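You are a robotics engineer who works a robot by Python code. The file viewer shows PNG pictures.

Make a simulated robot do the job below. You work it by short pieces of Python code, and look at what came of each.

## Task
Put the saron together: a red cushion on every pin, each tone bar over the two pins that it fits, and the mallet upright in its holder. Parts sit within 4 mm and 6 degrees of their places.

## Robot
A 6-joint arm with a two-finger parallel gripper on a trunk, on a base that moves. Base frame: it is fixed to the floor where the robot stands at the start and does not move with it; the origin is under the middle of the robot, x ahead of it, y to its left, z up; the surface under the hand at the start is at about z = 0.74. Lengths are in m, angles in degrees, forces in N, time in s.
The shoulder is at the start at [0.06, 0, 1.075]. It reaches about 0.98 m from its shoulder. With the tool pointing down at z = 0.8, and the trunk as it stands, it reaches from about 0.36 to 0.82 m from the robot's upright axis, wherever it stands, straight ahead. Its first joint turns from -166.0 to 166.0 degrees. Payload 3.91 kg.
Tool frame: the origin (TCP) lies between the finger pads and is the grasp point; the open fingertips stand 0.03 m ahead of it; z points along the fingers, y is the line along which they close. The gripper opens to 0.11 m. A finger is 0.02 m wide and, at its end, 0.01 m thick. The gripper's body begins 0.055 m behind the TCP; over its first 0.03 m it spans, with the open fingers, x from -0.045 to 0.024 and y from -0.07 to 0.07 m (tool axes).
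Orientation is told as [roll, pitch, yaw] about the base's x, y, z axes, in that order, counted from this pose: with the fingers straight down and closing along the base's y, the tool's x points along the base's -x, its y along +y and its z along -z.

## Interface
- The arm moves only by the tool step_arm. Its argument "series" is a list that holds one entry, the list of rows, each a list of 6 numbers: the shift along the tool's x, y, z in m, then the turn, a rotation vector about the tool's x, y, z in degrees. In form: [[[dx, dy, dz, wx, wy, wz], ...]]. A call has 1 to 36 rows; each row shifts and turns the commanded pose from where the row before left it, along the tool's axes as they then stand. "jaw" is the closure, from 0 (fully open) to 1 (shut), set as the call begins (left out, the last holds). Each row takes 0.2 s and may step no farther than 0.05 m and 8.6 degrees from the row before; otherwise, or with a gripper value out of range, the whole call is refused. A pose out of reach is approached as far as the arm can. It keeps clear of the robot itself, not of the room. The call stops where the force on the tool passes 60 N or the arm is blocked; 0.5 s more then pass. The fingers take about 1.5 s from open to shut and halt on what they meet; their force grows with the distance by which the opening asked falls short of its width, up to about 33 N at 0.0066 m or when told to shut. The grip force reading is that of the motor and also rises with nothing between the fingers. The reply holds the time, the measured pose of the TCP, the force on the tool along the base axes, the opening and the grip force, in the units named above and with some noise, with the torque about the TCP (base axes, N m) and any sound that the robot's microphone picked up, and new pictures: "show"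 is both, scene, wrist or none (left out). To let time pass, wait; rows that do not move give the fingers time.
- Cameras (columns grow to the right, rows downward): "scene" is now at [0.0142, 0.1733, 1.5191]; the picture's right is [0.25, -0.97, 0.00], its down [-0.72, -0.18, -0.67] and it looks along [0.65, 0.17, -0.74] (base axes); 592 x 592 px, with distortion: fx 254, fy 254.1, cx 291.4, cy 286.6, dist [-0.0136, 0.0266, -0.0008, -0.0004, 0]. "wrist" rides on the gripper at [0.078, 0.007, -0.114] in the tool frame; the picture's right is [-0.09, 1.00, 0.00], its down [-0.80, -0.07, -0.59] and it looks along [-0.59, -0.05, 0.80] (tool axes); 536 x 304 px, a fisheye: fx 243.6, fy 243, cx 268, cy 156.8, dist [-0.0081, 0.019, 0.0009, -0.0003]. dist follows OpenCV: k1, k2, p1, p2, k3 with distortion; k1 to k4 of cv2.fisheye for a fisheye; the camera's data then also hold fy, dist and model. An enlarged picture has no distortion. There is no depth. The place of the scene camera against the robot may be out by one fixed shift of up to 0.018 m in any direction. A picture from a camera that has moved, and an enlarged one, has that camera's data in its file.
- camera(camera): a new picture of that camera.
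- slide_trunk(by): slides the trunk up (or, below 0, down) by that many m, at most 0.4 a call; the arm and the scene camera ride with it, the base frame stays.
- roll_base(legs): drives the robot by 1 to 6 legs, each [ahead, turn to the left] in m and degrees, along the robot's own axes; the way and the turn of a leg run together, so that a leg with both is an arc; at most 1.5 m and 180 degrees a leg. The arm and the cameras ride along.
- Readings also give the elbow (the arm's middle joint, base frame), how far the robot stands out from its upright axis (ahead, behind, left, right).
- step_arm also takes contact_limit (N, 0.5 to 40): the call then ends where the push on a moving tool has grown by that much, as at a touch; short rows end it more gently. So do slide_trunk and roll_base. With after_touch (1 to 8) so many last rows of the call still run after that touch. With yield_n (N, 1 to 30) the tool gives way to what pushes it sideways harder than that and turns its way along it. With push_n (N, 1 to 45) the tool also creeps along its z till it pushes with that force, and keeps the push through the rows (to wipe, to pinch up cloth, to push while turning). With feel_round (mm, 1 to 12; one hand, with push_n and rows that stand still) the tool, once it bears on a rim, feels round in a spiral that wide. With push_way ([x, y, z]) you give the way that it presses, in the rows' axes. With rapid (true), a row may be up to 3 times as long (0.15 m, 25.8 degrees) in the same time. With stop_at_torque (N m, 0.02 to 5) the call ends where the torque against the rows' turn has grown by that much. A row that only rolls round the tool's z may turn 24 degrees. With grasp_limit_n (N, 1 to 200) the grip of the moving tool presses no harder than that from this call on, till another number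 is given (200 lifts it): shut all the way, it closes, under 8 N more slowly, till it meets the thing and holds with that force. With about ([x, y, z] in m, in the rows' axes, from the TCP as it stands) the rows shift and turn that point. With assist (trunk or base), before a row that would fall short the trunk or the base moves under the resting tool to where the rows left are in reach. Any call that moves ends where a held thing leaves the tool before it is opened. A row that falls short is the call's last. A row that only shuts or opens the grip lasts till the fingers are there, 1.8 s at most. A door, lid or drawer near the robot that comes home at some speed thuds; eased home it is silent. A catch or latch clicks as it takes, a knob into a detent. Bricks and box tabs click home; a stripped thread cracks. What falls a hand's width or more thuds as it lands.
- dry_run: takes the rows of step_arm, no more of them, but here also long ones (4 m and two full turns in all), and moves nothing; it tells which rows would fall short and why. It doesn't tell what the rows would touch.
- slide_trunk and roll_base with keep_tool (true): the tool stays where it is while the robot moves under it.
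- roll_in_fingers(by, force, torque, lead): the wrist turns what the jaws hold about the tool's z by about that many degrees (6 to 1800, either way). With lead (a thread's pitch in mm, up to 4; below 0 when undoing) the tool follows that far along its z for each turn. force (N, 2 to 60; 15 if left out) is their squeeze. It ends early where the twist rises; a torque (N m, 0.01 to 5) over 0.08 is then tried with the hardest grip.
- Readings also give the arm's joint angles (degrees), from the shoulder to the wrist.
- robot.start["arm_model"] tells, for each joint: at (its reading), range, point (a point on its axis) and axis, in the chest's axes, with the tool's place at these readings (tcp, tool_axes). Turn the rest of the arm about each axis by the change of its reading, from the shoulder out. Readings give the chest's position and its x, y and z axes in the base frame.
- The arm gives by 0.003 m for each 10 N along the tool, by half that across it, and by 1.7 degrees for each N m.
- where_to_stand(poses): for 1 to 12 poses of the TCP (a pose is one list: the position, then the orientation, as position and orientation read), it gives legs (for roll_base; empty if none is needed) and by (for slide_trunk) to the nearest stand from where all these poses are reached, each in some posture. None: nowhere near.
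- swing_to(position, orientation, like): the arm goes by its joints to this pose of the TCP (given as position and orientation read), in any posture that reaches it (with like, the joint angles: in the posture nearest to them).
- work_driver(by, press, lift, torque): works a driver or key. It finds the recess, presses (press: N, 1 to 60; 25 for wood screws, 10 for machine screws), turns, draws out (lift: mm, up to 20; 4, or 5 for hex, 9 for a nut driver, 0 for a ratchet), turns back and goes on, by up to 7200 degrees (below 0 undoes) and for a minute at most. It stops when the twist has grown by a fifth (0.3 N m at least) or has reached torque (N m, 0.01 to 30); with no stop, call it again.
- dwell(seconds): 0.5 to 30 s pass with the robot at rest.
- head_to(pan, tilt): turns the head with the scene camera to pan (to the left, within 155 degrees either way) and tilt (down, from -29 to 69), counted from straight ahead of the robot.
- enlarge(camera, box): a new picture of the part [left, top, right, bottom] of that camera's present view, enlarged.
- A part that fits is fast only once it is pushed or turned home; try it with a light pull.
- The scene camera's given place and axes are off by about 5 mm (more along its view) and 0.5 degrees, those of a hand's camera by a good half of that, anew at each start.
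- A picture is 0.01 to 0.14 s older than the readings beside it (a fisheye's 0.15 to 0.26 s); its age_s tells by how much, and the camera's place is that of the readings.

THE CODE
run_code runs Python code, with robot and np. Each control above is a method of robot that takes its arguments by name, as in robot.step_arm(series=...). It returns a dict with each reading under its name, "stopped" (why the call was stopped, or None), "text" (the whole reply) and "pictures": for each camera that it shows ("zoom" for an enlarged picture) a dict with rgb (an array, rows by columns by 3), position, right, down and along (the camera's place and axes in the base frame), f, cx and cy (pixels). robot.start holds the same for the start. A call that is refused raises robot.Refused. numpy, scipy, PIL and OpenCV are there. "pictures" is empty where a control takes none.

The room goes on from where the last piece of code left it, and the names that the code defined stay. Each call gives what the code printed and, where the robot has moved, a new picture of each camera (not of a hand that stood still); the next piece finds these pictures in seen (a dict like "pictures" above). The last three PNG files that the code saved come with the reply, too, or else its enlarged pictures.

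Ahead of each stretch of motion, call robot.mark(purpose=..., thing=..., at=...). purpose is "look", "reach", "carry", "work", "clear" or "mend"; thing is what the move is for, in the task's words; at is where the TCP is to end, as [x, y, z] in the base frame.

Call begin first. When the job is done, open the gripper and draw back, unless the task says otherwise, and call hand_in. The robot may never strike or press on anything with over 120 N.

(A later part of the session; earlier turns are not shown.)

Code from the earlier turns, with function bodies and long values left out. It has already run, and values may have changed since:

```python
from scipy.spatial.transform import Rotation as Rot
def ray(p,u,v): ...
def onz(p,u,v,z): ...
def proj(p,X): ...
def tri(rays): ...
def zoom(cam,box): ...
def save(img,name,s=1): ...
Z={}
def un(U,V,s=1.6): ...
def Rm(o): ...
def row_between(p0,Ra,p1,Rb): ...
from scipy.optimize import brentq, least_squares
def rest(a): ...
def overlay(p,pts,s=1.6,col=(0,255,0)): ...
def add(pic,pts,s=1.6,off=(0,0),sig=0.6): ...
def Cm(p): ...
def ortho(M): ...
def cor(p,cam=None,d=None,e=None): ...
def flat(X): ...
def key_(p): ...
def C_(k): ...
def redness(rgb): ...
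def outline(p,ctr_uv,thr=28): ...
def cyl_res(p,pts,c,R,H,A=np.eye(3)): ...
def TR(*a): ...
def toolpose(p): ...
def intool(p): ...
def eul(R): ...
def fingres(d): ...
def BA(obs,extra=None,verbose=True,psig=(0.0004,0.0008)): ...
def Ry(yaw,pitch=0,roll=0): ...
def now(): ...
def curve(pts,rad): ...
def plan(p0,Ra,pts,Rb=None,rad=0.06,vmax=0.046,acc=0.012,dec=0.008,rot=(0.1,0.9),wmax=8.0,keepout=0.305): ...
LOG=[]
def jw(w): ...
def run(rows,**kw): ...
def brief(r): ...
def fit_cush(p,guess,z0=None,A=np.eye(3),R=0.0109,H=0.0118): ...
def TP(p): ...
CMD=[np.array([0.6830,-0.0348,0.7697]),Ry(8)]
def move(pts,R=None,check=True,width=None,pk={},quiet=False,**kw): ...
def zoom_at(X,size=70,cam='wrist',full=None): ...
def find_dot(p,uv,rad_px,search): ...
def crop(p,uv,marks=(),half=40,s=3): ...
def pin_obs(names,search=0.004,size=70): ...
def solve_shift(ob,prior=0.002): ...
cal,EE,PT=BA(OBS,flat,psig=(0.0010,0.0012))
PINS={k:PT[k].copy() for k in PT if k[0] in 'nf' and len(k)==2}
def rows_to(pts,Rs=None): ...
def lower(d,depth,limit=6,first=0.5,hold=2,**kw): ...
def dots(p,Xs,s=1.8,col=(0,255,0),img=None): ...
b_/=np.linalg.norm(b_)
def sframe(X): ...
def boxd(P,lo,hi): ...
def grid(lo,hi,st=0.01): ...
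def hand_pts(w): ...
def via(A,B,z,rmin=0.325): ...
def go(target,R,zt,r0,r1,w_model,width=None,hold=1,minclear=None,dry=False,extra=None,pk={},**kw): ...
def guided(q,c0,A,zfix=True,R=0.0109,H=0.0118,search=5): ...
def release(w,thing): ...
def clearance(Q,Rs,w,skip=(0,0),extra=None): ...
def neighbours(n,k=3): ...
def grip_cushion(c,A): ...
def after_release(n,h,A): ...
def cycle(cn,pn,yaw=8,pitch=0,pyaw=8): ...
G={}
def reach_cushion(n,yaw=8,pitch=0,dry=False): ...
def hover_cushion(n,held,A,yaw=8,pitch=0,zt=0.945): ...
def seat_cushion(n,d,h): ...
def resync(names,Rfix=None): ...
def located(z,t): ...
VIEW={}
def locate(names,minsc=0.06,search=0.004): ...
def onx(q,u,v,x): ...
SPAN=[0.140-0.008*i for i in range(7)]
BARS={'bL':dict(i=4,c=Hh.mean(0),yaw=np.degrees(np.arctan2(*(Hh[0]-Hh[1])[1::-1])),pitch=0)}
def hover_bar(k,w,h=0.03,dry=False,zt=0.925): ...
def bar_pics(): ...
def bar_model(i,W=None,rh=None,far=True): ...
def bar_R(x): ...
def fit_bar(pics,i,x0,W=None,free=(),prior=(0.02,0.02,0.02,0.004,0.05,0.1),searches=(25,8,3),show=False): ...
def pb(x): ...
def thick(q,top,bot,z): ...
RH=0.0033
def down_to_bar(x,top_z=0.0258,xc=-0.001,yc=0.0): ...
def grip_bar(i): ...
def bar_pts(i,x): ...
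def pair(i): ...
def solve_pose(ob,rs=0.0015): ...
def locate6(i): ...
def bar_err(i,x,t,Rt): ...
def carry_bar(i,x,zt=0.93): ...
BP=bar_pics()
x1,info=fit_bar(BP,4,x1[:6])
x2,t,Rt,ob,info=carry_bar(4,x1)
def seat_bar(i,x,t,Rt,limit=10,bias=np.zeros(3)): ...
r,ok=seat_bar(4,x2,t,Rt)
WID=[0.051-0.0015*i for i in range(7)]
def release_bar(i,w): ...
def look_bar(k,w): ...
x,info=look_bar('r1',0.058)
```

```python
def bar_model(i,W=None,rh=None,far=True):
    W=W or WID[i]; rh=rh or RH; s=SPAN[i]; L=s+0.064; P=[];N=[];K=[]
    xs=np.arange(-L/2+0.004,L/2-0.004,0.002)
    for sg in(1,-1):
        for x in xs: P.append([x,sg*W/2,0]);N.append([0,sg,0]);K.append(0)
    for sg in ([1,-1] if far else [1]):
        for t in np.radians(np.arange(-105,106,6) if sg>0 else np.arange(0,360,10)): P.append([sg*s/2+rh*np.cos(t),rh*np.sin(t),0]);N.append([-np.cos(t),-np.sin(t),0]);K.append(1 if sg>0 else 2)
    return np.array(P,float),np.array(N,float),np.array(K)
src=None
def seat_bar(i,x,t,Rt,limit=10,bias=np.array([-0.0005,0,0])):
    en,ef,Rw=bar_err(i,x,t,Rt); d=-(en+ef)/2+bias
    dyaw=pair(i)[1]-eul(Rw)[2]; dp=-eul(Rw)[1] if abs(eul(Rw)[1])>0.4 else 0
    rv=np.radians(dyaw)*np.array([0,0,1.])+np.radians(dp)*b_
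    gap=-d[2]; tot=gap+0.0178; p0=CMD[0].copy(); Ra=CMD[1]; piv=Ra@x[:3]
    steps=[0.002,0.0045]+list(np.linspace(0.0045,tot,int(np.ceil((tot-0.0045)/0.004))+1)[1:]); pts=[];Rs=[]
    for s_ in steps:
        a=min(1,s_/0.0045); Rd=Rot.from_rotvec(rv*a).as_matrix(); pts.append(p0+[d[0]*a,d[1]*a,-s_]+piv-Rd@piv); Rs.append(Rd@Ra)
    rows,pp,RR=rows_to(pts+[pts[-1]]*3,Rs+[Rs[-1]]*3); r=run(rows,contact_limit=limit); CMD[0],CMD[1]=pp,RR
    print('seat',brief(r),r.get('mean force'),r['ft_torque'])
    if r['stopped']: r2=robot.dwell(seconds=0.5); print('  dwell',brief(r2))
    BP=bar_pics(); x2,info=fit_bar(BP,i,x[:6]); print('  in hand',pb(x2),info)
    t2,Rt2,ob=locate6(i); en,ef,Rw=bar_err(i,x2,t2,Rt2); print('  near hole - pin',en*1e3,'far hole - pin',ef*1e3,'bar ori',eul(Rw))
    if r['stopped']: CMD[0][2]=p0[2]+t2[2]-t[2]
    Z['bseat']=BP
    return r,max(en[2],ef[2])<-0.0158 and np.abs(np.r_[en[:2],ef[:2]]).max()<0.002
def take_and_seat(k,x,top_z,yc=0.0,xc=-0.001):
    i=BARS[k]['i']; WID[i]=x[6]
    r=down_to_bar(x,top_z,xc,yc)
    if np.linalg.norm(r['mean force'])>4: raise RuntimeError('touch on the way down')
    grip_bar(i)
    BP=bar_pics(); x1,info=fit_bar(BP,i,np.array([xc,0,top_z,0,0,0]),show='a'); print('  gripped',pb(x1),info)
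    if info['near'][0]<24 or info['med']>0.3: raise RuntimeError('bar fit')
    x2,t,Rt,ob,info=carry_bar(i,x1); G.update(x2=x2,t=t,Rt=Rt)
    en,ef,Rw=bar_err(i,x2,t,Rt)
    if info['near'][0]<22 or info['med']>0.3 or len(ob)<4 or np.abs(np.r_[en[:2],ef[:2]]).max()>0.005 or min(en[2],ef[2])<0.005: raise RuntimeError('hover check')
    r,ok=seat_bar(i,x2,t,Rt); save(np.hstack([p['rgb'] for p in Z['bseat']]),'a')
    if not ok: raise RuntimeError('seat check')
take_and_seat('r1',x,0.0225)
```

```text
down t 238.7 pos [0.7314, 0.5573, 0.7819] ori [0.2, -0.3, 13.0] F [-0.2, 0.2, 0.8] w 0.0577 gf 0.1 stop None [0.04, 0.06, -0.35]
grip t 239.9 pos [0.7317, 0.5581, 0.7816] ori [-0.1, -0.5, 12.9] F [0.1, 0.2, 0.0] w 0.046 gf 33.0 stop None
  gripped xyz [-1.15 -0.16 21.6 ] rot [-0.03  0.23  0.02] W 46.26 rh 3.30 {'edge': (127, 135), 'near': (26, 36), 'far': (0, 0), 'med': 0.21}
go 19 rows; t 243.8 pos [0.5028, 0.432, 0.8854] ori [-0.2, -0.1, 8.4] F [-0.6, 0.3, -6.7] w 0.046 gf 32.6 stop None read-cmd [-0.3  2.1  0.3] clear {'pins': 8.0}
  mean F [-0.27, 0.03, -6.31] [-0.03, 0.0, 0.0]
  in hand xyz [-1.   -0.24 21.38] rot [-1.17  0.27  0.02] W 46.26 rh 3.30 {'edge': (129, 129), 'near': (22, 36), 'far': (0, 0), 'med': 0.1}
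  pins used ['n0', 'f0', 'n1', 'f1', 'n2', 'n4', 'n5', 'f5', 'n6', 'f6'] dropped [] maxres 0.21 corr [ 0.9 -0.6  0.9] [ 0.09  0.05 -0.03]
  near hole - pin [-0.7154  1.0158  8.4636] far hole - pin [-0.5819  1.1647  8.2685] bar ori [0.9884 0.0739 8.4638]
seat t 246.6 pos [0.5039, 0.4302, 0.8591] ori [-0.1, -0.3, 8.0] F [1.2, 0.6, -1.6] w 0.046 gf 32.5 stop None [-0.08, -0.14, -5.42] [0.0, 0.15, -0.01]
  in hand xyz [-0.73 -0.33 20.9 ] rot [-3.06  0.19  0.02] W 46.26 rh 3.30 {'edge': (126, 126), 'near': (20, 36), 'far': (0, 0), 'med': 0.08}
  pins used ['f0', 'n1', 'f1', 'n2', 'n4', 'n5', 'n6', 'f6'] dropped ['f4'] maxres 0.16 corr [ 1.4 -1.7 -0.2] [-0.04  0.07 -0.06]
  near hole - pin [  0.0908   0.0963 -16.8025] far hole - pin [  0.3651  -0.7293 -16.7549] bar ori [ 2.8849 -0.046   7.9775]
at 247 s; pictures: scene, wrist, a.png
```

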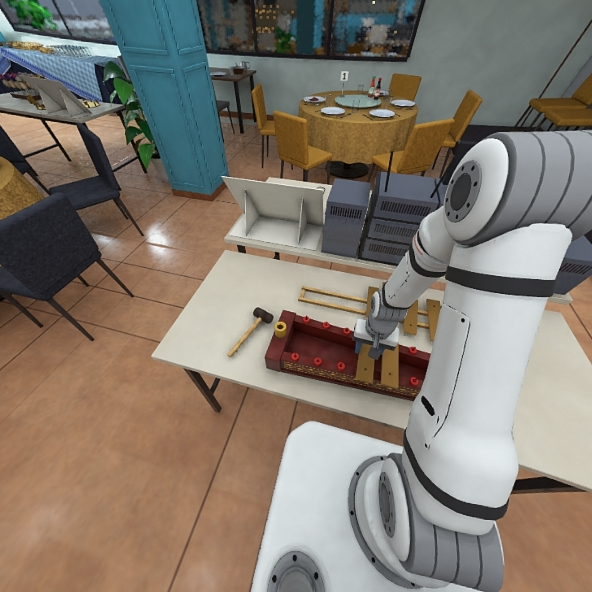

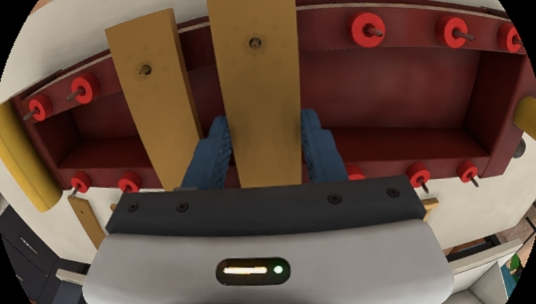

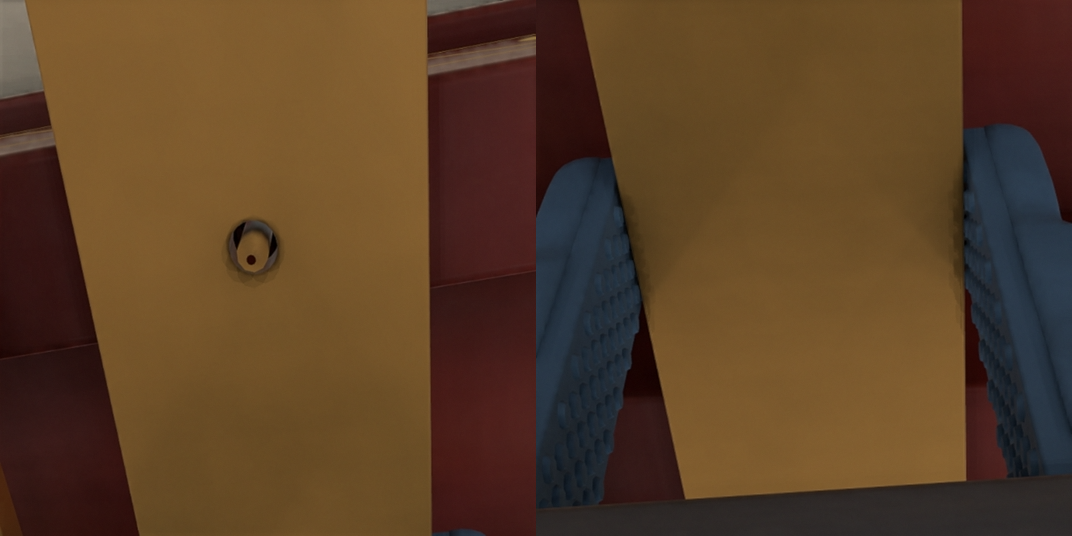

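```python
_fit=fit_bar
def fit_bar(pics,i,x0,**kw):
    x0=np.array(x0[:6],float); x0[3]=0
    return _fit(pics,i,x0,prior=(0.02,0.02,0.02,0.0003,0.05,0.1),**kw)
WID[6]=0.0424;WID[5]=0.0437;WID[2]=0.0476;WID[1]=0.0489;WID[0]=0.0502
release_bar(3,0.0545)
x,info=look_bar('r2',0.0505)
z3=[TP(zoom('wrist',b)) for b in ([135,0,245,110],[145,85,255,195])]; t3,R3=now()
save(np.hstack([p['rgb'] for p in z3]),'b')
```

```text
open t 247.6 pos [0.5041, 0.4303, 0.859] ori [-0.1, -0.3, 8.0] F [-0.8, 0.1, -0.1] w 0.0541 gf 0.1 stop None
  pins used ['f0', 'n1', 'f1', 'n2', 'n4', 'n5', 'n6', 'f6'] dropped ['f4'] maxres 0.2 corr [ 1.4 -1.7 -0.1] [ 0.    0.03 -0.06]
  released: near [  0.4591  -0.0944 -17.5356] far [  0.7377  -0.9502 -17.4841] ori [-0.1525 -0.0479  7.9624] {'edge': (148, 148), 'near': (11, 36), 'far': (0, 0), 'med': 0.1}
  resync [-0.6657 -0.7445 -0.6376] [-0.     -0.2295  8.3538] [-0.1265 -0.2878  7.9883]
go 17 rows; t 251.1 pos [0.7704, 0.4524, 0.8225] ori [0.1, 0.0, 9.5] F [-1.0, -0.3, -0.4] w 0.0502 gf 0.2 stop None read-cmd [-0.6  0.  -0.7] clear {}
r2 xyz [-2.2   0.53 62.3 ] rot [-0.    0.05  0.12] W 42.64 rh 3.30 {'edge': (171, 172), 'near': (27, 36), 'far': (36, 36), 'med': 0.15} world [0.7723 0.4546 0.7597] [-0.0262 -0.0553  9.4281]
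at 251 s; pictures: scene, wrist, a.png, b.png
```

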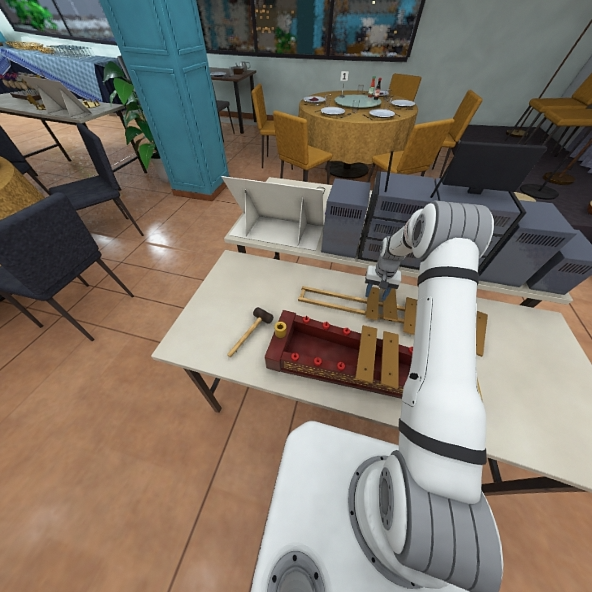

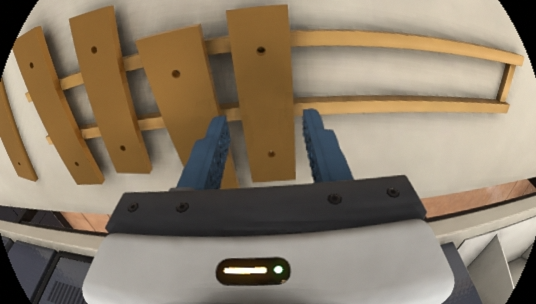

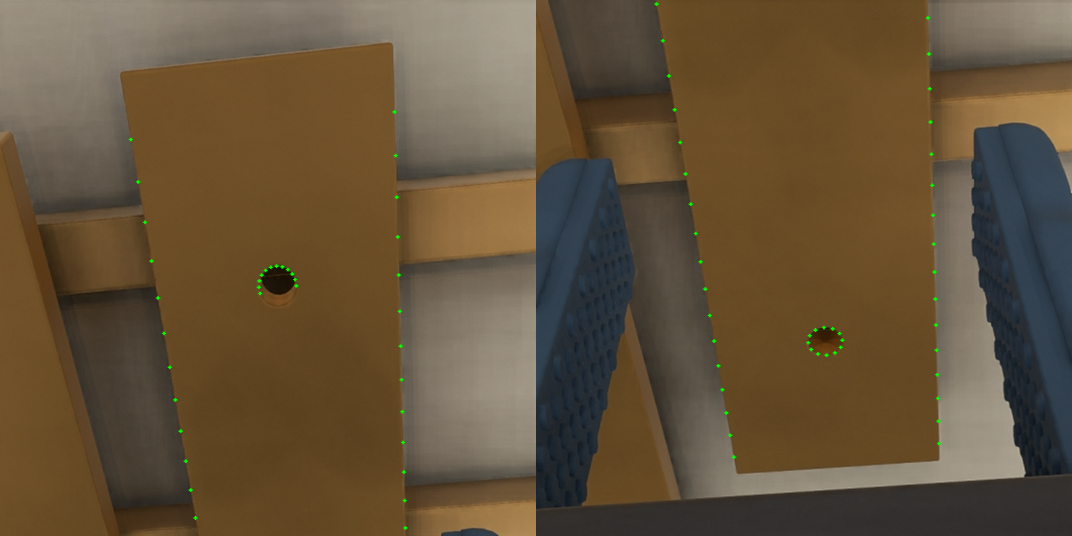

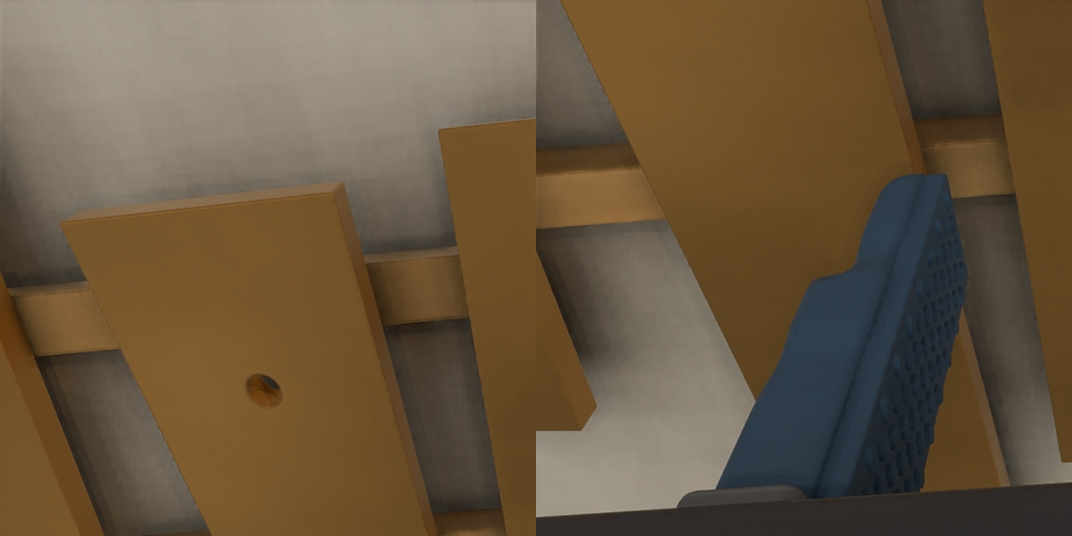

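```python
e1=onz(z3[0],333,192,0.053); e2=onz(z3[0],425,520,0.060); print(e1,e2)
BARS['r3']=dict(i=0,c=np.array([0.8126,0.3933,0.7579]),yaw=8.7,pitch=7.0)
assert max(e1[1],e2[1])<-0.037
def take_and_seat(k,x,top_z,yc=0.0,xc=-0.001):
    i=BARS[k]['i']; WID[i]=x[6]
    r=down_to_bar(x,top_z,xc,yc)
    if np.linalg.norm(r['mean force'])>4: raise RuntimeError('touch on the way down')
    grip_bar(i)
    BP=bar_pics(); x1,info=fit_bar(BP,i,np.array([xc,0,top_z,0,0,0]),show='a'); print('  gripped',pb(x1),info); G.update(x1=x1)
    if info['near'][0]<18 or info['med']>0.3: raise RuntimeError('bar fit')
    x2,t,Rt,ob,info=carry_bar(i,x1); G.update(x2=x2,t=t,Rt=Rt)
    en,ef,Rw=bar_err(i,x2,t,Rt)
    if info['near'][0]<15 or info['med']>0.3 or len(ob)<3 or np.abs(np.r_[en[:2],ef[:2]]).max()>0.005 or min(en[2],ef[2])<0.005 or np.abs(x2[:3]-x1[:3]).max()>0.0008: raise RuntimeError('hover check')
    r,ok=seat_bar(i,x2,t,Rt); save(np.hstack([p['rgb'] for p in Z['bseat']]),'a')
    if not ok: raise RuntimeError('seat check')
take_and_seat('r2',x,0.0260,yc=-0.0004)
```

```text
[ 0.0697 -0.0391  0.053 ] [ 0.0045 -0.0384  0.06  ]
down t 252.6 pos [0.7706, 0.4548, 0.7861] ori [0.1, 0.0, 9.5] F [-0.8, 0.3, -0.1] w 0.0502 gf 0.0 stop None [0.04, 0.13, -0.56]
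grip t 253.9 pos [0.7708, 0.4548, 0.7857] ori [0.0, -0.1, 9.1] F [0.1, 0.4, -0.1] w 0.0423 gf 33.1 stop None
  gripped xyz [-0.9  -0.19 26.67] rot [-0.    0.04 -0.15] W 42.64 rh 3.30 {'edge': (123, 125), 'near': (28, 36), 'far': (36, 36), 'med': 0.12}
go 20 rows; t 258.0 pos [0.5325, 0.2307, 0.8887] ori [0.0, -0.1, 8.3] F [-0.1, -0.5, -4.8] w 0.0423 gf 33.5 stop None read-cmd [-0.7  2.3 -1.5] clear {'pins': 8.0}
  mean F [-0.28, -0.16, -5.21] [0.0, 0.01, -0.03]
  in hand xyz [-0.86 -0.17 26.56] rot [-0.    0.12 -0.16] W 42.64 rh 3.30 {'edge': (127, 127), 'near': (32, 36), 'far': (36, 36), 'med': 0.1}
  pins used ['n3', 'f3', 'n4', 'f4', 'n5', 'f5'] dropped [] maxres 0.26 corr [ 0.9 -1.  -0.4] [-0.02 -0.    0.05]
  near hole - pin [-0.4973  1.072   6.2221] far hole - pin [-0.4745  1.0788  6.0115] bar ori [-0.0008  0.0871  8.4286]
seat t 260.2 pos [0.5312, 0.2286, 0.8651] ori [0.0, -0.1, 8.3] F [-1.0, -0.3, -4.9] w 0.0423 gf 32.9 stop None [-0.16, -0.2, -5.08] [0.0, -0.02, 0.02]
  in hand xyz [-0.84 -0.16 26.57] rot [ 0.    0.08 -0.15] W 42.64 rh 3.30 {'edge': (127, 127), 'near': (35, 36), 'far': (24, 29), 'med': 0.1}
  pins used ['n3', 'f3', 'n4', 'f4', 'n5'] dropped [] maxres 0.17 corr [ 1.  -1.2 -0.9] [-0.01 -0.01  0.05]
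  near hole - pin [ -0.9663  -0.8193 -16.1169] far hole - pin [ -0.9363  -0.8599 -16.1834] bar ori [ 0.0292 -0.0027  8.3988]
at 260 s; pictures: scene, wrist, a.png
```

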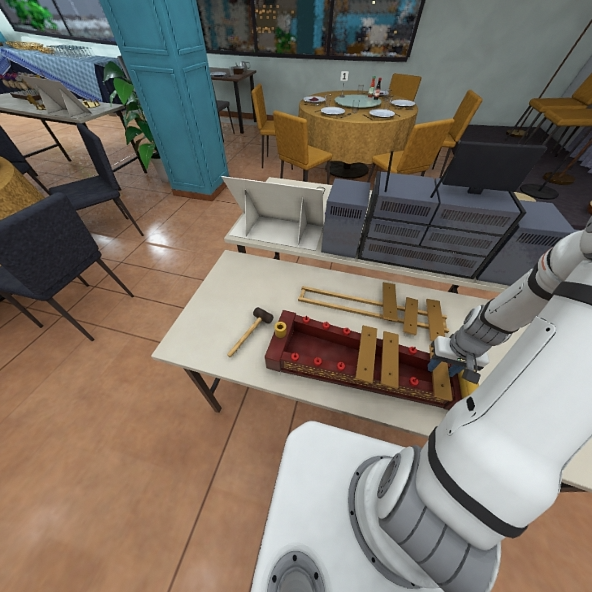

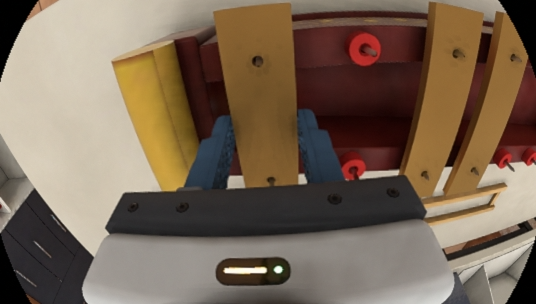

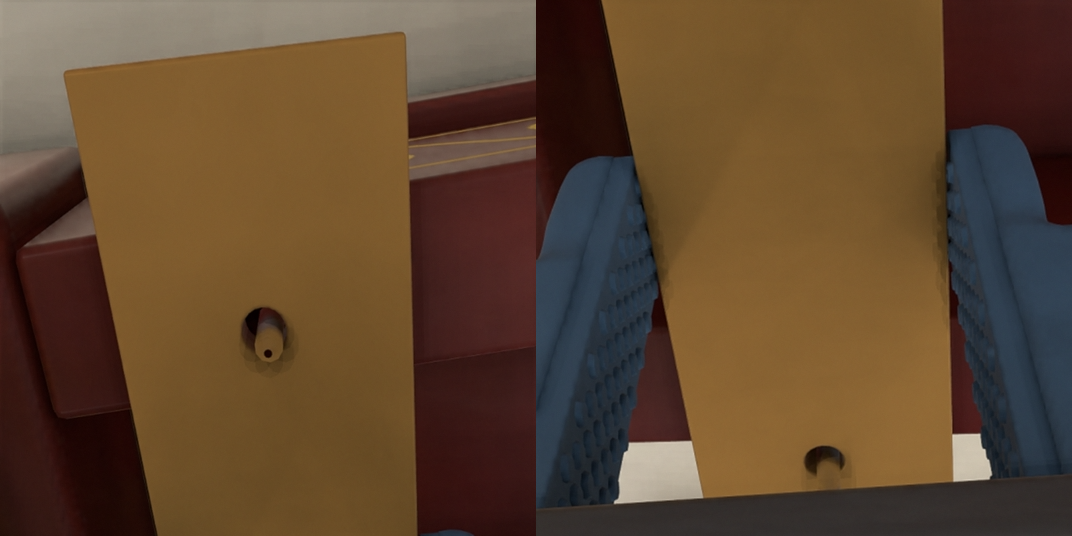

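```python
def seat_bar(i,x,t,Rt,limit=11,bias=np.array([-0.0002,0.0002,0])):
    en,ef,Rw=bar_err(i,x,t,Rt); d=-(en+ef)/2+bias
    dyaw=pair(i)[1]-eul(Rw)[2]; dp=-eul(Rw)[1] if abs(eul(Rw)[1])>0.4 else 0
    rv=np.radians(dyaw)*np.array([0,0,1.])+np.radians(dp)*b_
    gap=-d[2]; tot=gap+0.0185; p0=CMD[0].copy(); Ra=CMD[1]; piv=Ra@x[:3]
    steps=[0.002,0.0045]+list(np.linspace(0.0045,tot,int(np.ceil((tot-0.0045)/0.004))+1)[1:]); pts=[];Rs=[]
    for s_ in steps:
        a=min(1,s_/0.0045); Rd=Rot.from_rotvec(rv*a).as_matrix(); pts.append(p0+[d[0]*a,d[1]*a,-s_]+piv-Rd@piv); Rs.append(Rd@Ra)
    rows,pp,RR=rows_to(pts+[pts[-1]]*3,Rs+[Rs[-1]]*3); r=run(rows,contact_limit=limit); CMD[0],CMD[1]=pp,RR
    print('seat',brief(r),r.get('mean force'),r['ft_torque'])
    if r['stopped']: r2=robot.dwell(seconds=0.5); print('  dwell',brief(r2))
    BP=bar_pics(); x2,info=fit_bar(BP,i,x[:6]); print('  in hand',pb(x2),info)
    t2,Rt2,ob=locate6(i); en,ef,Rw=bar_err(i,x2,t2,Rt2); print('  near hole - pin',en*1e3,'far hole - pin',ef*1e3,'bar ori',eul(Rw))
    if r['stopped']: CMD[0][2]=p0[2]+t2[2]-t[2]
    Z['bseat']=BP
    return r,max(en[2],ef[2])<-0.0158 and np.abs(np.r_[en[:2],ef[:2]]).max()<0.002
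def ok_look(x,info,k):
    i=BARS[k]['i']
    assert info['near'][0]>=18 and info['far'][0]>=25 and info['med']<0.3 and abs(x[6]-WID[i])<0.0006 and abs(x[2]-0.062)<0.004, 'look'
release_bar(6,0.056)
x,info=look_bar('r4',0.056); ok_look(x,info,'r4')
take_and_seat('r4',x,0.0255)
```

```text
open t 261.0 pos [0.5308, 0.2289, 0.865] ori [0.0, -0.1, 8.3] F [0.0, 0.1, -0.1] w 0.0567 gf 0.1 stop None
  pins used ['n3', 'f3', 'n4', 'f4', 'n5'] dropped [] maxres 0.14 corr [ 1.1 -1.3 -0.8] [-0.01 -0.01  0.07]
  released: near [ -1.2097  -0.608  -17.224 ] far [ -1.181   -0.6404 -17.2614] ori [ 0.0191 -0.0209  8.404 ] {'edge': (147, 148), 'near': (35, 36), 'far': (26, 30), 'med': 0.11}
  resync [ 1.1796 -0.431   0.2085] [ 0.0001 -0.044   8.2792] [ 0.01   -0.096   8.2811]
go 16 rows; t 264.3 pos [0.7692, 0.3104, 0.8211] ori [0.0, 0.1, 4.1] F [-1.1, 0.1, 0.5] w 0.0567 gf 0.0 stop None read-cmd [-0.9  1.6 -1.6] clear {}
r4 xyz [-3.5  -1.34 73.42] rot [ 0.   -0.04 -0.09] W 46.82 rh 3.30 {'edge': (178, 178), 'near': (28, 36), 'far': (3, 6), 'med': 0.13} world [0.773  0.3097 0.7471] [-0.0451 -0.0282  4.3056]
Traceback (most recent call last):
  File "code49", line 22, in <module>
    x,info=look_bar('r4',0.056); ok_look(x,info,'r4')
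                                 ~~~~~~~^^^^^^^^^^^^^
  File "code49", line 20, in ok_look
    assert info['near'][0]>=18 and info['far'][0]>=25 and info['med']<0.3 and abs(x[6]-WID[i])<0.0006 and abs(x[2]-0.062)<0.004, 'look'
           ^^^^^^^^^^^^^^^^^^^^^^^^^^^^^^^^^^^^^^^^^^^^^^^^^^^^^^^^^^^^^^^^^^^^^^^^^^^^^^^^^^^^^^^^^^^^^^^^^^^^^^^^^^^^^^^^^^^^
AssertionError: look
at 264 s; pictures: scene, wrist, a.png
```

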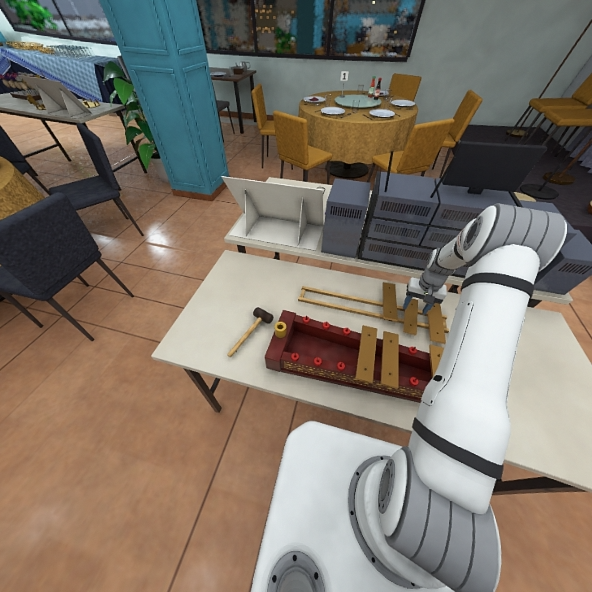

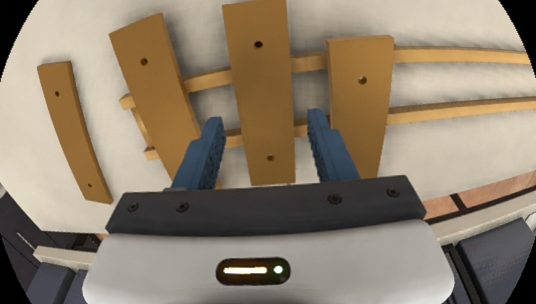

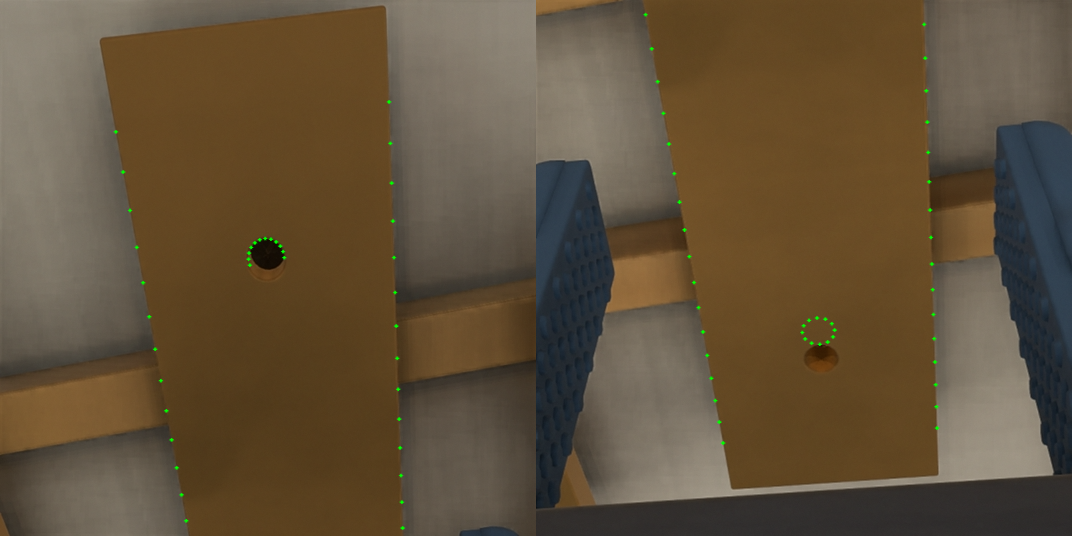

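```python
def measure_bar(k):
    i=BARS[k]['i']; BP=bar_pics()
    x,info=fit_bar(BP,i,np.array([0,0,0.062,0,0,0]))
    x,info=fit_bar(BP,i,x[:6],free=('W',),searches=(5,4,3),show='a'); t,Rt=now()
    print(k,pb(x),info,'world',t+Rt@x[:3],eul(Rt@bar_R(x))); return x,info
def look_bar(k,w): hover_bar(k,w); return measure_bar(k)
x,info=measure_bar('r4'); ok_look(x,info,'r4')
take_and_seat('r4',x,0.0235)
```

```text
r4 xyz [-1.68 -0.7  61.58] rot [-0.   -0.03 -0.08] W 43.86 rh 3.30 {'edge': (178, 178), 'near': (25, 36), 'far': (36, 36), 'med': 0.11} world [0.7711 0.3102 0.7589] [-0.0437 -0.0153  4.3029]
down t 265.8 pos [0.7691, 0.3097, 0.7833] ori [0.0, 0.1, 4.1] F [-0.7, -0.2, 0.2] w 0.0567 gf 0.1 stop None [0.32, -0.1, -0.07]
grip t 266.9 pos [0.7695, 0.31, 0.783] ori [0.0, 0.1, 4.1] F [-1.2, 0.3, 0.7] w 0.044 gf 32.6 stop None
  gripped xyz [-0.98 -0.16 23.49] rot [-0.   -0.08  0.05] W 43.86 rh 3.30 {'edge': (125, 128), 'near': (25, 36), 'far': (17, 17), 'med': 0.19}
go 18 rows; t 270.6 pos [0.5227, 0.2967, 0.8856] ori [0.2, 0.2, 8.7] F [0.2, -1.0, -4.5] w 0.044 gf 32.6 stop None read-cmd [-0.6  1.1 -1.4] clear {'pins': 8.0}
  mean F [-0.43, -0.04, -5.43] [-0.01, -0.03, -0.01]
  in hand xyz [-0.94 -0.16 23.43] rot [-0.   -0.05  0.06] W 43.86 rh 3.30 {'edge': (126, 126), 'near': (28, 36), 'far': (17, 17), 'med': 0.11}
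  pins used ['n2', 'f2', 'n3', 'f3', 'n4', 'f4', 'n6'] dropped [] maxres 0.2 corr [ 1.3 -0.5  1.5] [-0.03 -0.02 -0.1 ]
  near hole - pin [-0.8397  0.1471  7.4713] far hole - pin [-0.8845  0.2995  7.0535] bar ori [0.0862 0.2809 8.5617]
seat t 273.0 pos [0.5232, 0.2969, 0.8605] ori [0.2, 0.2, 8.7] F [0.7, -0.2, -5.9] w 0.044 gf 33.0 stop None [0.06, 0.12, -5.25] [-0.04, -0.01, 0.02]
  in hand xyz [-0.95 -0.16 23.47] rot [-0.   -0.06  0.06] W 43.86 rh 3.30 {'edge': (125, 126), 'near': (23, 36), 'far': (17, 17), 'med': 0.1}
  pins used ['n2', 'f2', 'n3', 'f3', 'n4', 'n6'] dropped [] maxres 0.22 corr [1.8 0.5 0.1] [ 0.01 -0.01  0.02]
  near hole - pin [  0.6359  -0.0893 -16.9131] far hole - pin [  0.5967   0.0276 -17.2722] bar ori [0.0837 0.2472 8.5411]
at 273 s; pictures: scene, wrist, a.png
```

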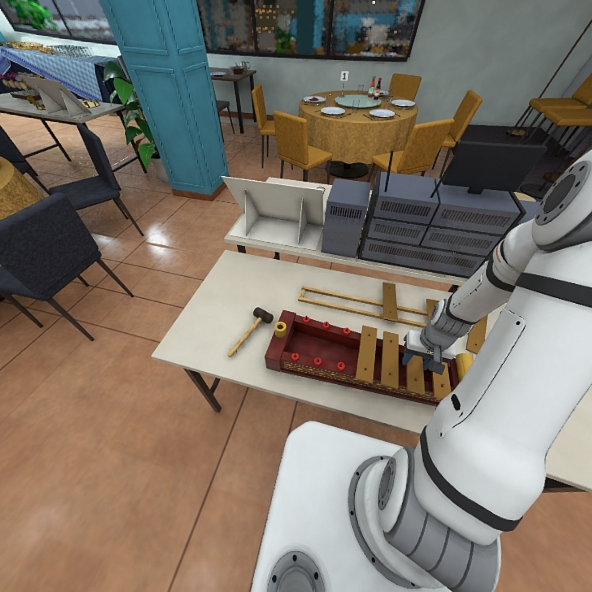

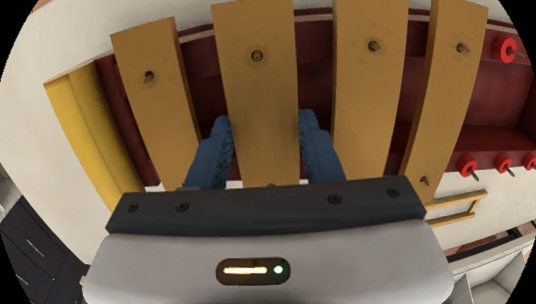

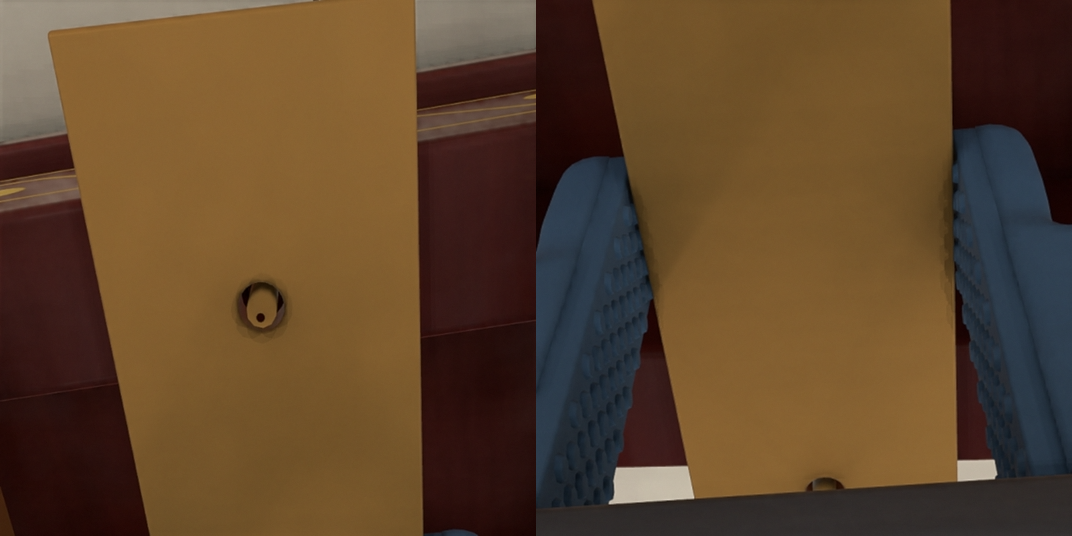

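```python
release_bar(5,0.058)
x,info=look_bar('r5',0.058); ok_look(x,info,'r5')
take_and_seat('r5',x,0.0260)
```

```text
open t 273.8 pos [0.5223, 0.2975, 0.8612] ori [0.1, 0.2, 8.7] F [-0.3, 0.8, -0.3] w 0.0578 gf 0.1 stop None
  pins used ['n2', 'f2', 'n3', 'f3', 'n4', 'n6'] dropped [] maxres 0.23 corr [-0.9 -1.3  0.4] [-0.03  0.05 -0.05]
  released: near [  0.4094  -0.016  -17.4275] far [  0.375    0.075  -17.2532] ori [ 0.0801 -0.0584  8.526 ] {'edge': (142, 142), 'near': (23, 36), 'far': (13, 15), 'med': 0.09}
  resync [ 1.2756 -0.489  -0.4922] [0.     0.0825 8.4348] [0.1151 0.1888 8.6542]
go 17 rows; t 277.3 pos [0.7862, 0.2244, 0.8219] ori [0.1, 0.0, 9.0] F [0.0, 0.3, -0.7] w 0.0578 gf 0.0 stop None read-cmd [ 0.2 -0.5 -0.4] clear {}
r5 xyz [-0.86  1.84 61.69] rot [-0.   -0.05  0.06] W 47.48 rh 3.30 {'edge': (187, 192), 'near': (26, 36), 'far': (36, 36), 'med': 0.13} world [0.787  0.2258 0.7591] [-0.0861 -0.049   9.135 ]
down t 278.8 pos [0.7853, 0.2286, 0.7875] ori [0.1, 0.0, 9.1] F [0.1, -1.3, 0.7] w 0.0578 gf 0.0 stop None [-0.05, 0.26, 0.33]
grip t 280.0 pos [0.7856, 0.2282, 0.7873] ori [0.0, 0.0, 8.9] F [-2.4, -1.2, 1.9] w 0.0474 gf 33.2 stop None
  gripped xyz [-0.95 -0.16 27.04] rot [-0.   -0.14  0.04] W 47.48 rh 3.30 {'edge': (126, 134), 'near': (24, 36), 'far': (0, 0), 'med': 0.18}
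go 22 rows; t 284.5 pos [0.4942, 0.499, 0.891] ori [-0.2, -0.1, 8.5] F [-0.1, 0.2, -7.5] w 0.0474 gf 32.6 stop None read-cmd [0.5 1.8 0.5] clear {'pins': 8.0}
  mean F [-0.03, 0.07, -6.85] [-0.04, 0.0, -0.02]
  in hand xyz [-0.95 -0.18 27.05] rot [-0.   -0.14  0.04] W 47.48 rh 3.30 {'edge': (136, 136), 'near': (26, 36), 'far': (0, 0), 'med': 0.08}
  pins used ['n0', 'f0', 'n1', 'n3', 'n4', 'f4', 'n5', 'f5'] dropped [] maxres 0.23 corr [ 1.5 -1.8 -0.6] [ 0.06  0.09 -0.03]
  near hole - pin [ 0.463  -0.0101  7.7983] far hole - pin [0.5466 0.3409 8.2288] bar ori [-0.2658 -0.1636  8.429 ]
seat t 286.9 pos [0.4937, 0.4985, 0.8648] ori [0.2, 0.0, 8.1] F [-0.3, 2.8, 1.3] w 0.0474 gf 33.2 stop None [0.16, 3.11, 1.53] [0.04, 0.06, -0.01]
  in hand xyz [-0.98 -0.17 27.03] rot [-0.   -0.15  0.03] W 47.48 rh 3.30 {'edge': (136, 136), 'near': (18, 36), 'far': (0, 0), 'med': 0.07}
  pins used ['n0', 'f0', 'n1', 'n3', 'n4', 'n5', 'f5'] dropped ['f3'] maxres 0.19 corr [ 0.5 -1.3  0.6] [0.06 0.02 0.11]
  near hole - pin [  0.1143   0.1194 -17.5567] far hole - pin [  0.297   -0.2088 -17.3236] bar ori [ 0.2144 -0.0724  8.1119]
at 287 s; pictures: scene, wrist, a.png
```

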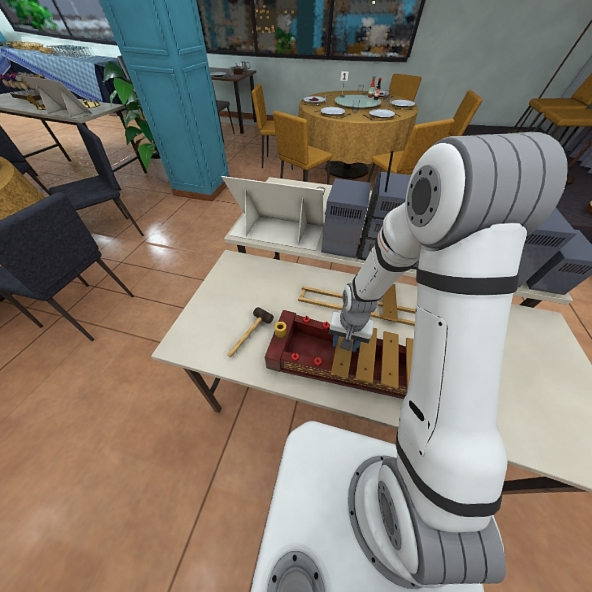

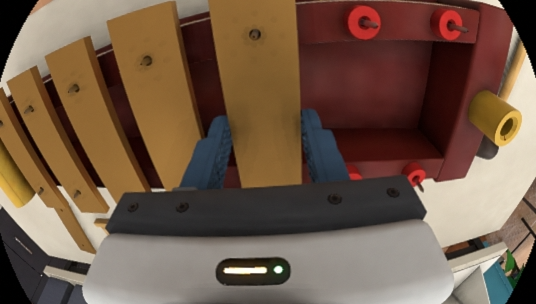

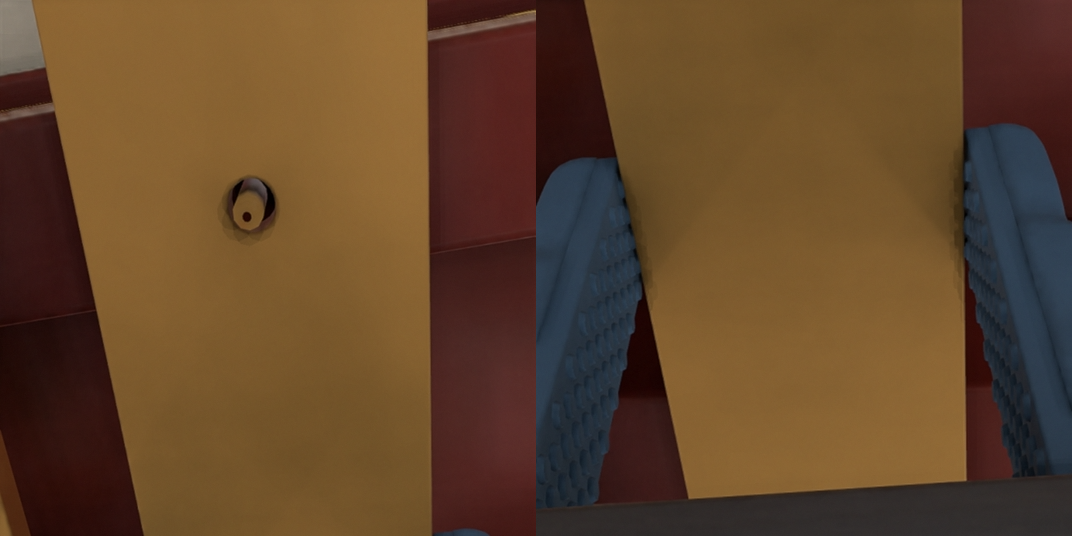

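```python
release_bar(2,0.059)
x,info=look_bar('bR',0.059); ok_look(x,info,'bR')
take_and_seat('bR',x,0.0254)
```

```text
open t 288.1 pos [0.494, 0.4988, 0.8646] ori [0.0, 0.0, 8.1] F [0.2, 0.7, 0.2] w 0.0592 gf 0.1 stop None
  pins used ['n0', 'f0', 'n1', 'n3', 'n4', 'n5', 'f5'] dropped ['f3'] maxres 0.23 corr [ 1.4 -1.   0.1] [-0.    0.04  0.07]
  released: near [  0.2842   0.1911 -17.5323] far [  0.4721  -0.1731 -17.3706] ori [ 0.0357 -0.0394  8.095 ] {'edge': (153, 153), 'near': (19, 36), 'far': (0, 0), 'med': 0.08}
  resync [-1.2709 -0.0757 -0.9345] [0.     0.1361 8.1588] [0.0676 0.0259 8.1246]
go 23 rows; t 292.8 pos [0.8059, 0.079, 0.8052] ori [-0.1, -0.1, -6.9] F [0.0, -0.1, 0.6] w 0.0592 gf 0.0 stop None read-cmd [-2.3 -0.3 -2.2] clear {}
bR xyz [-1.45  1.01 59.76] rot [-0.   -0.08  0.01] W 48.66 rh 3.30 {'edge': (190, 190), 'near': (28, 36), 'far': (36, 36), 'med': 0.09} world [0.8078 0.0808 0.7459] [-0.0841 -0.0658 -7.0144]
down t 294.3 pos [0.808, 0.0797, 0.7726] ori [-0.1, -0.1, -6.9] F [0.4, -0.5, -0.1] w 0.0592 gf 0.1 stop None [0.26, -0.11, -0.08]
grip t 296.0 pos [0.8078, 0.0798, 0.7725] ori [-0.1, -0.1, -6.9] F [0.8, -1.5, -1.3] w 0.0488 gf 32.5 stop None
  gripped xyz [-0.3  -0.19 25.78] rot [-0.   -0.04  0.01] W 48.66 rh 3.30 {'edge': (133, 136), 'near': (25, 36), 'far': (0, 0), 'med': 0.17}
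go 27 rows; t 301.5 pos [0.4858, 0.566, 0.8882] ori [-0.3, 0.2, 8.4] F [0.3, -0.6, -8.3] w 0.0488 gf 33.4 stop None read-cmd [ 1.4  1.6 -1.1] clear {'table': 8.3, 'pins': 8.0}
  mean F [-0.21, -0.13, -7.21] [0.0, 0.0, 0.0]
  in hand xyz [-0.31 -0.17 25.56] rot [-0.   -0.06  0.01] W 48.66 rh 3.30 {'edge': (135, 135), 'near': (29, 36), 'far': (0, 0), 'med': 0.09}
  pins used ['n0', 'n2', 'n3', 'f3', 'n4', 'f4'] dropped [] maxres 0.44 corr [ 1.  -1.2 -0.3] [0.03 0.06 0.14]
  near hole - pin [2.7516 0.5438 6.3815] far hole - pin [2.9145 0.513  6.1474] bar ori [-0.2904  0.1038  8.2736]
seat t 303.9 pos [0.482, 0.5667, 0.8636] ori [-0.2, 0.0, 8.3] F [4.4, 0.6, -6.9] w 0.0488 gf 32.7 stop None [4.3, 1.33, -6.53] [0.05, -0.08, 0.03]
  in hand xyz [-0.32 -0.17 25.58] rot [-0.   -0.09  0.01] W 48.66 rh 3.30 {'edge': (133, 133), 'near': (23, 36), 'far': (0, 0), 'med': 0.08}
  pins used ['n0', 'n2', 'n3', 'n4', 'f4'] dropped ['f2'] maxres 0.26 corr [ 1.7 -0.4 -0.8] [-0.01  0.08  0.08]
  near hole - pin [ -1.1426   0.2209 -17.3518] far hole - pin [ -0.9822   0.2076 -17.1982] bar ori [-0.1811 -0.0645  8.2812]
at 304 s; pictures: scene, wrist, a.png
```

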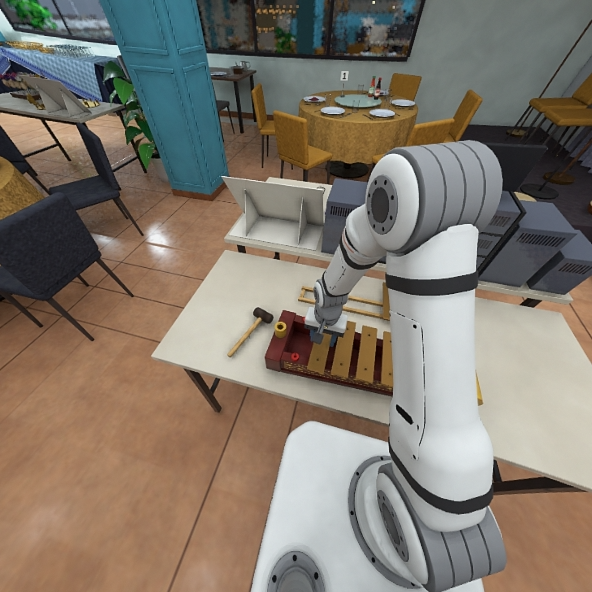

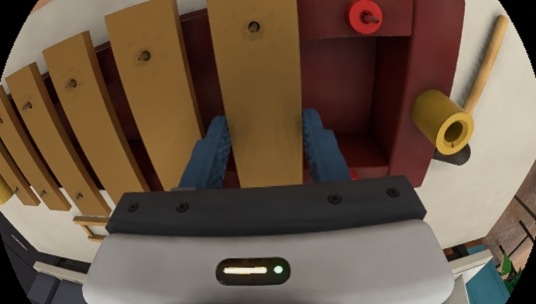

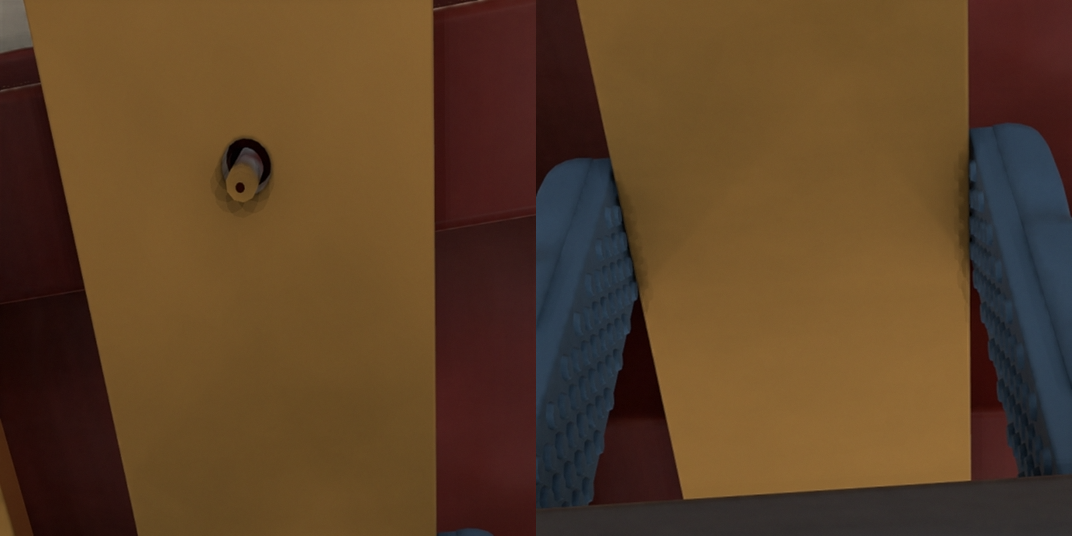

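```python
release_bar(1,0.059)
WID[0]=0.0499
t,Rt,ob=locate6(1); VIEW['hold_b1']=cor(zoom_at(PT['hold']-[0,0,.005],80),'wrist'); VIEW['hold_b1']['position']=VIEW['hold_b1']['position']+t-now()[0]
x,info=look_bar('r3',0.059)
```

```text
open t 305.6 pos [0.4818, 0.5649, 0.8646] ori [-0.2, -0.1, 8.3] F [0.3, -0.5, -0.7] w 0.0589 gf 0.1 stop None
  pins used ['n0', 'n2', 'n3', 'n4', 'f4'] dropped ['f2'] maxres 0.22 corr [ 1.6 -0.3 -0.8] [-0.01  0.07  0.08]
  released: near [ -1.1328   0.2218 -17.5907] far [ -0.9713   0.2008 -17.4312] ori [-0.1757 -0.0671  8.2779] {'edge': (153, 153), 'near': (24, 36), 'far': (0, 0), 'med': 0.09}
  resync [-1.6127 -0.5986  0.2087] [0.     0.0396 8.3348] [-0.1887 -0.0364  8.2927]
  pins used ['n0', 'n2', 'n3', 'n4', 'f4'] dropped ['f2'] maxres 0.22 corr [ 1.6 -0.3 -0.8] [-0.01  0.07  0.08]
go 19 rows; t 309.4 pos [0.8182, 0.3953, 0.8179] ori [0.0, 7.0, 8.6] F [0.7, -0.4, -0.1] w 0.0589 gf 0.0 stop None read-cmd [-1.9  0.9 -1.5] clear {}
r3 xyz [-1.37  1.08 60.92] rot [-0.   -0.19 -1.07] W 49.79 rh 3.30 {'edge': (189, 192), 'near': (22, 36), 'far': (36, 36), 'med': 0.11} world [0.8121 0.3951 0.7572] [0.0107 6.7721 9.7689]
at 309 s; pictures: scene, wrist, a.png
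```

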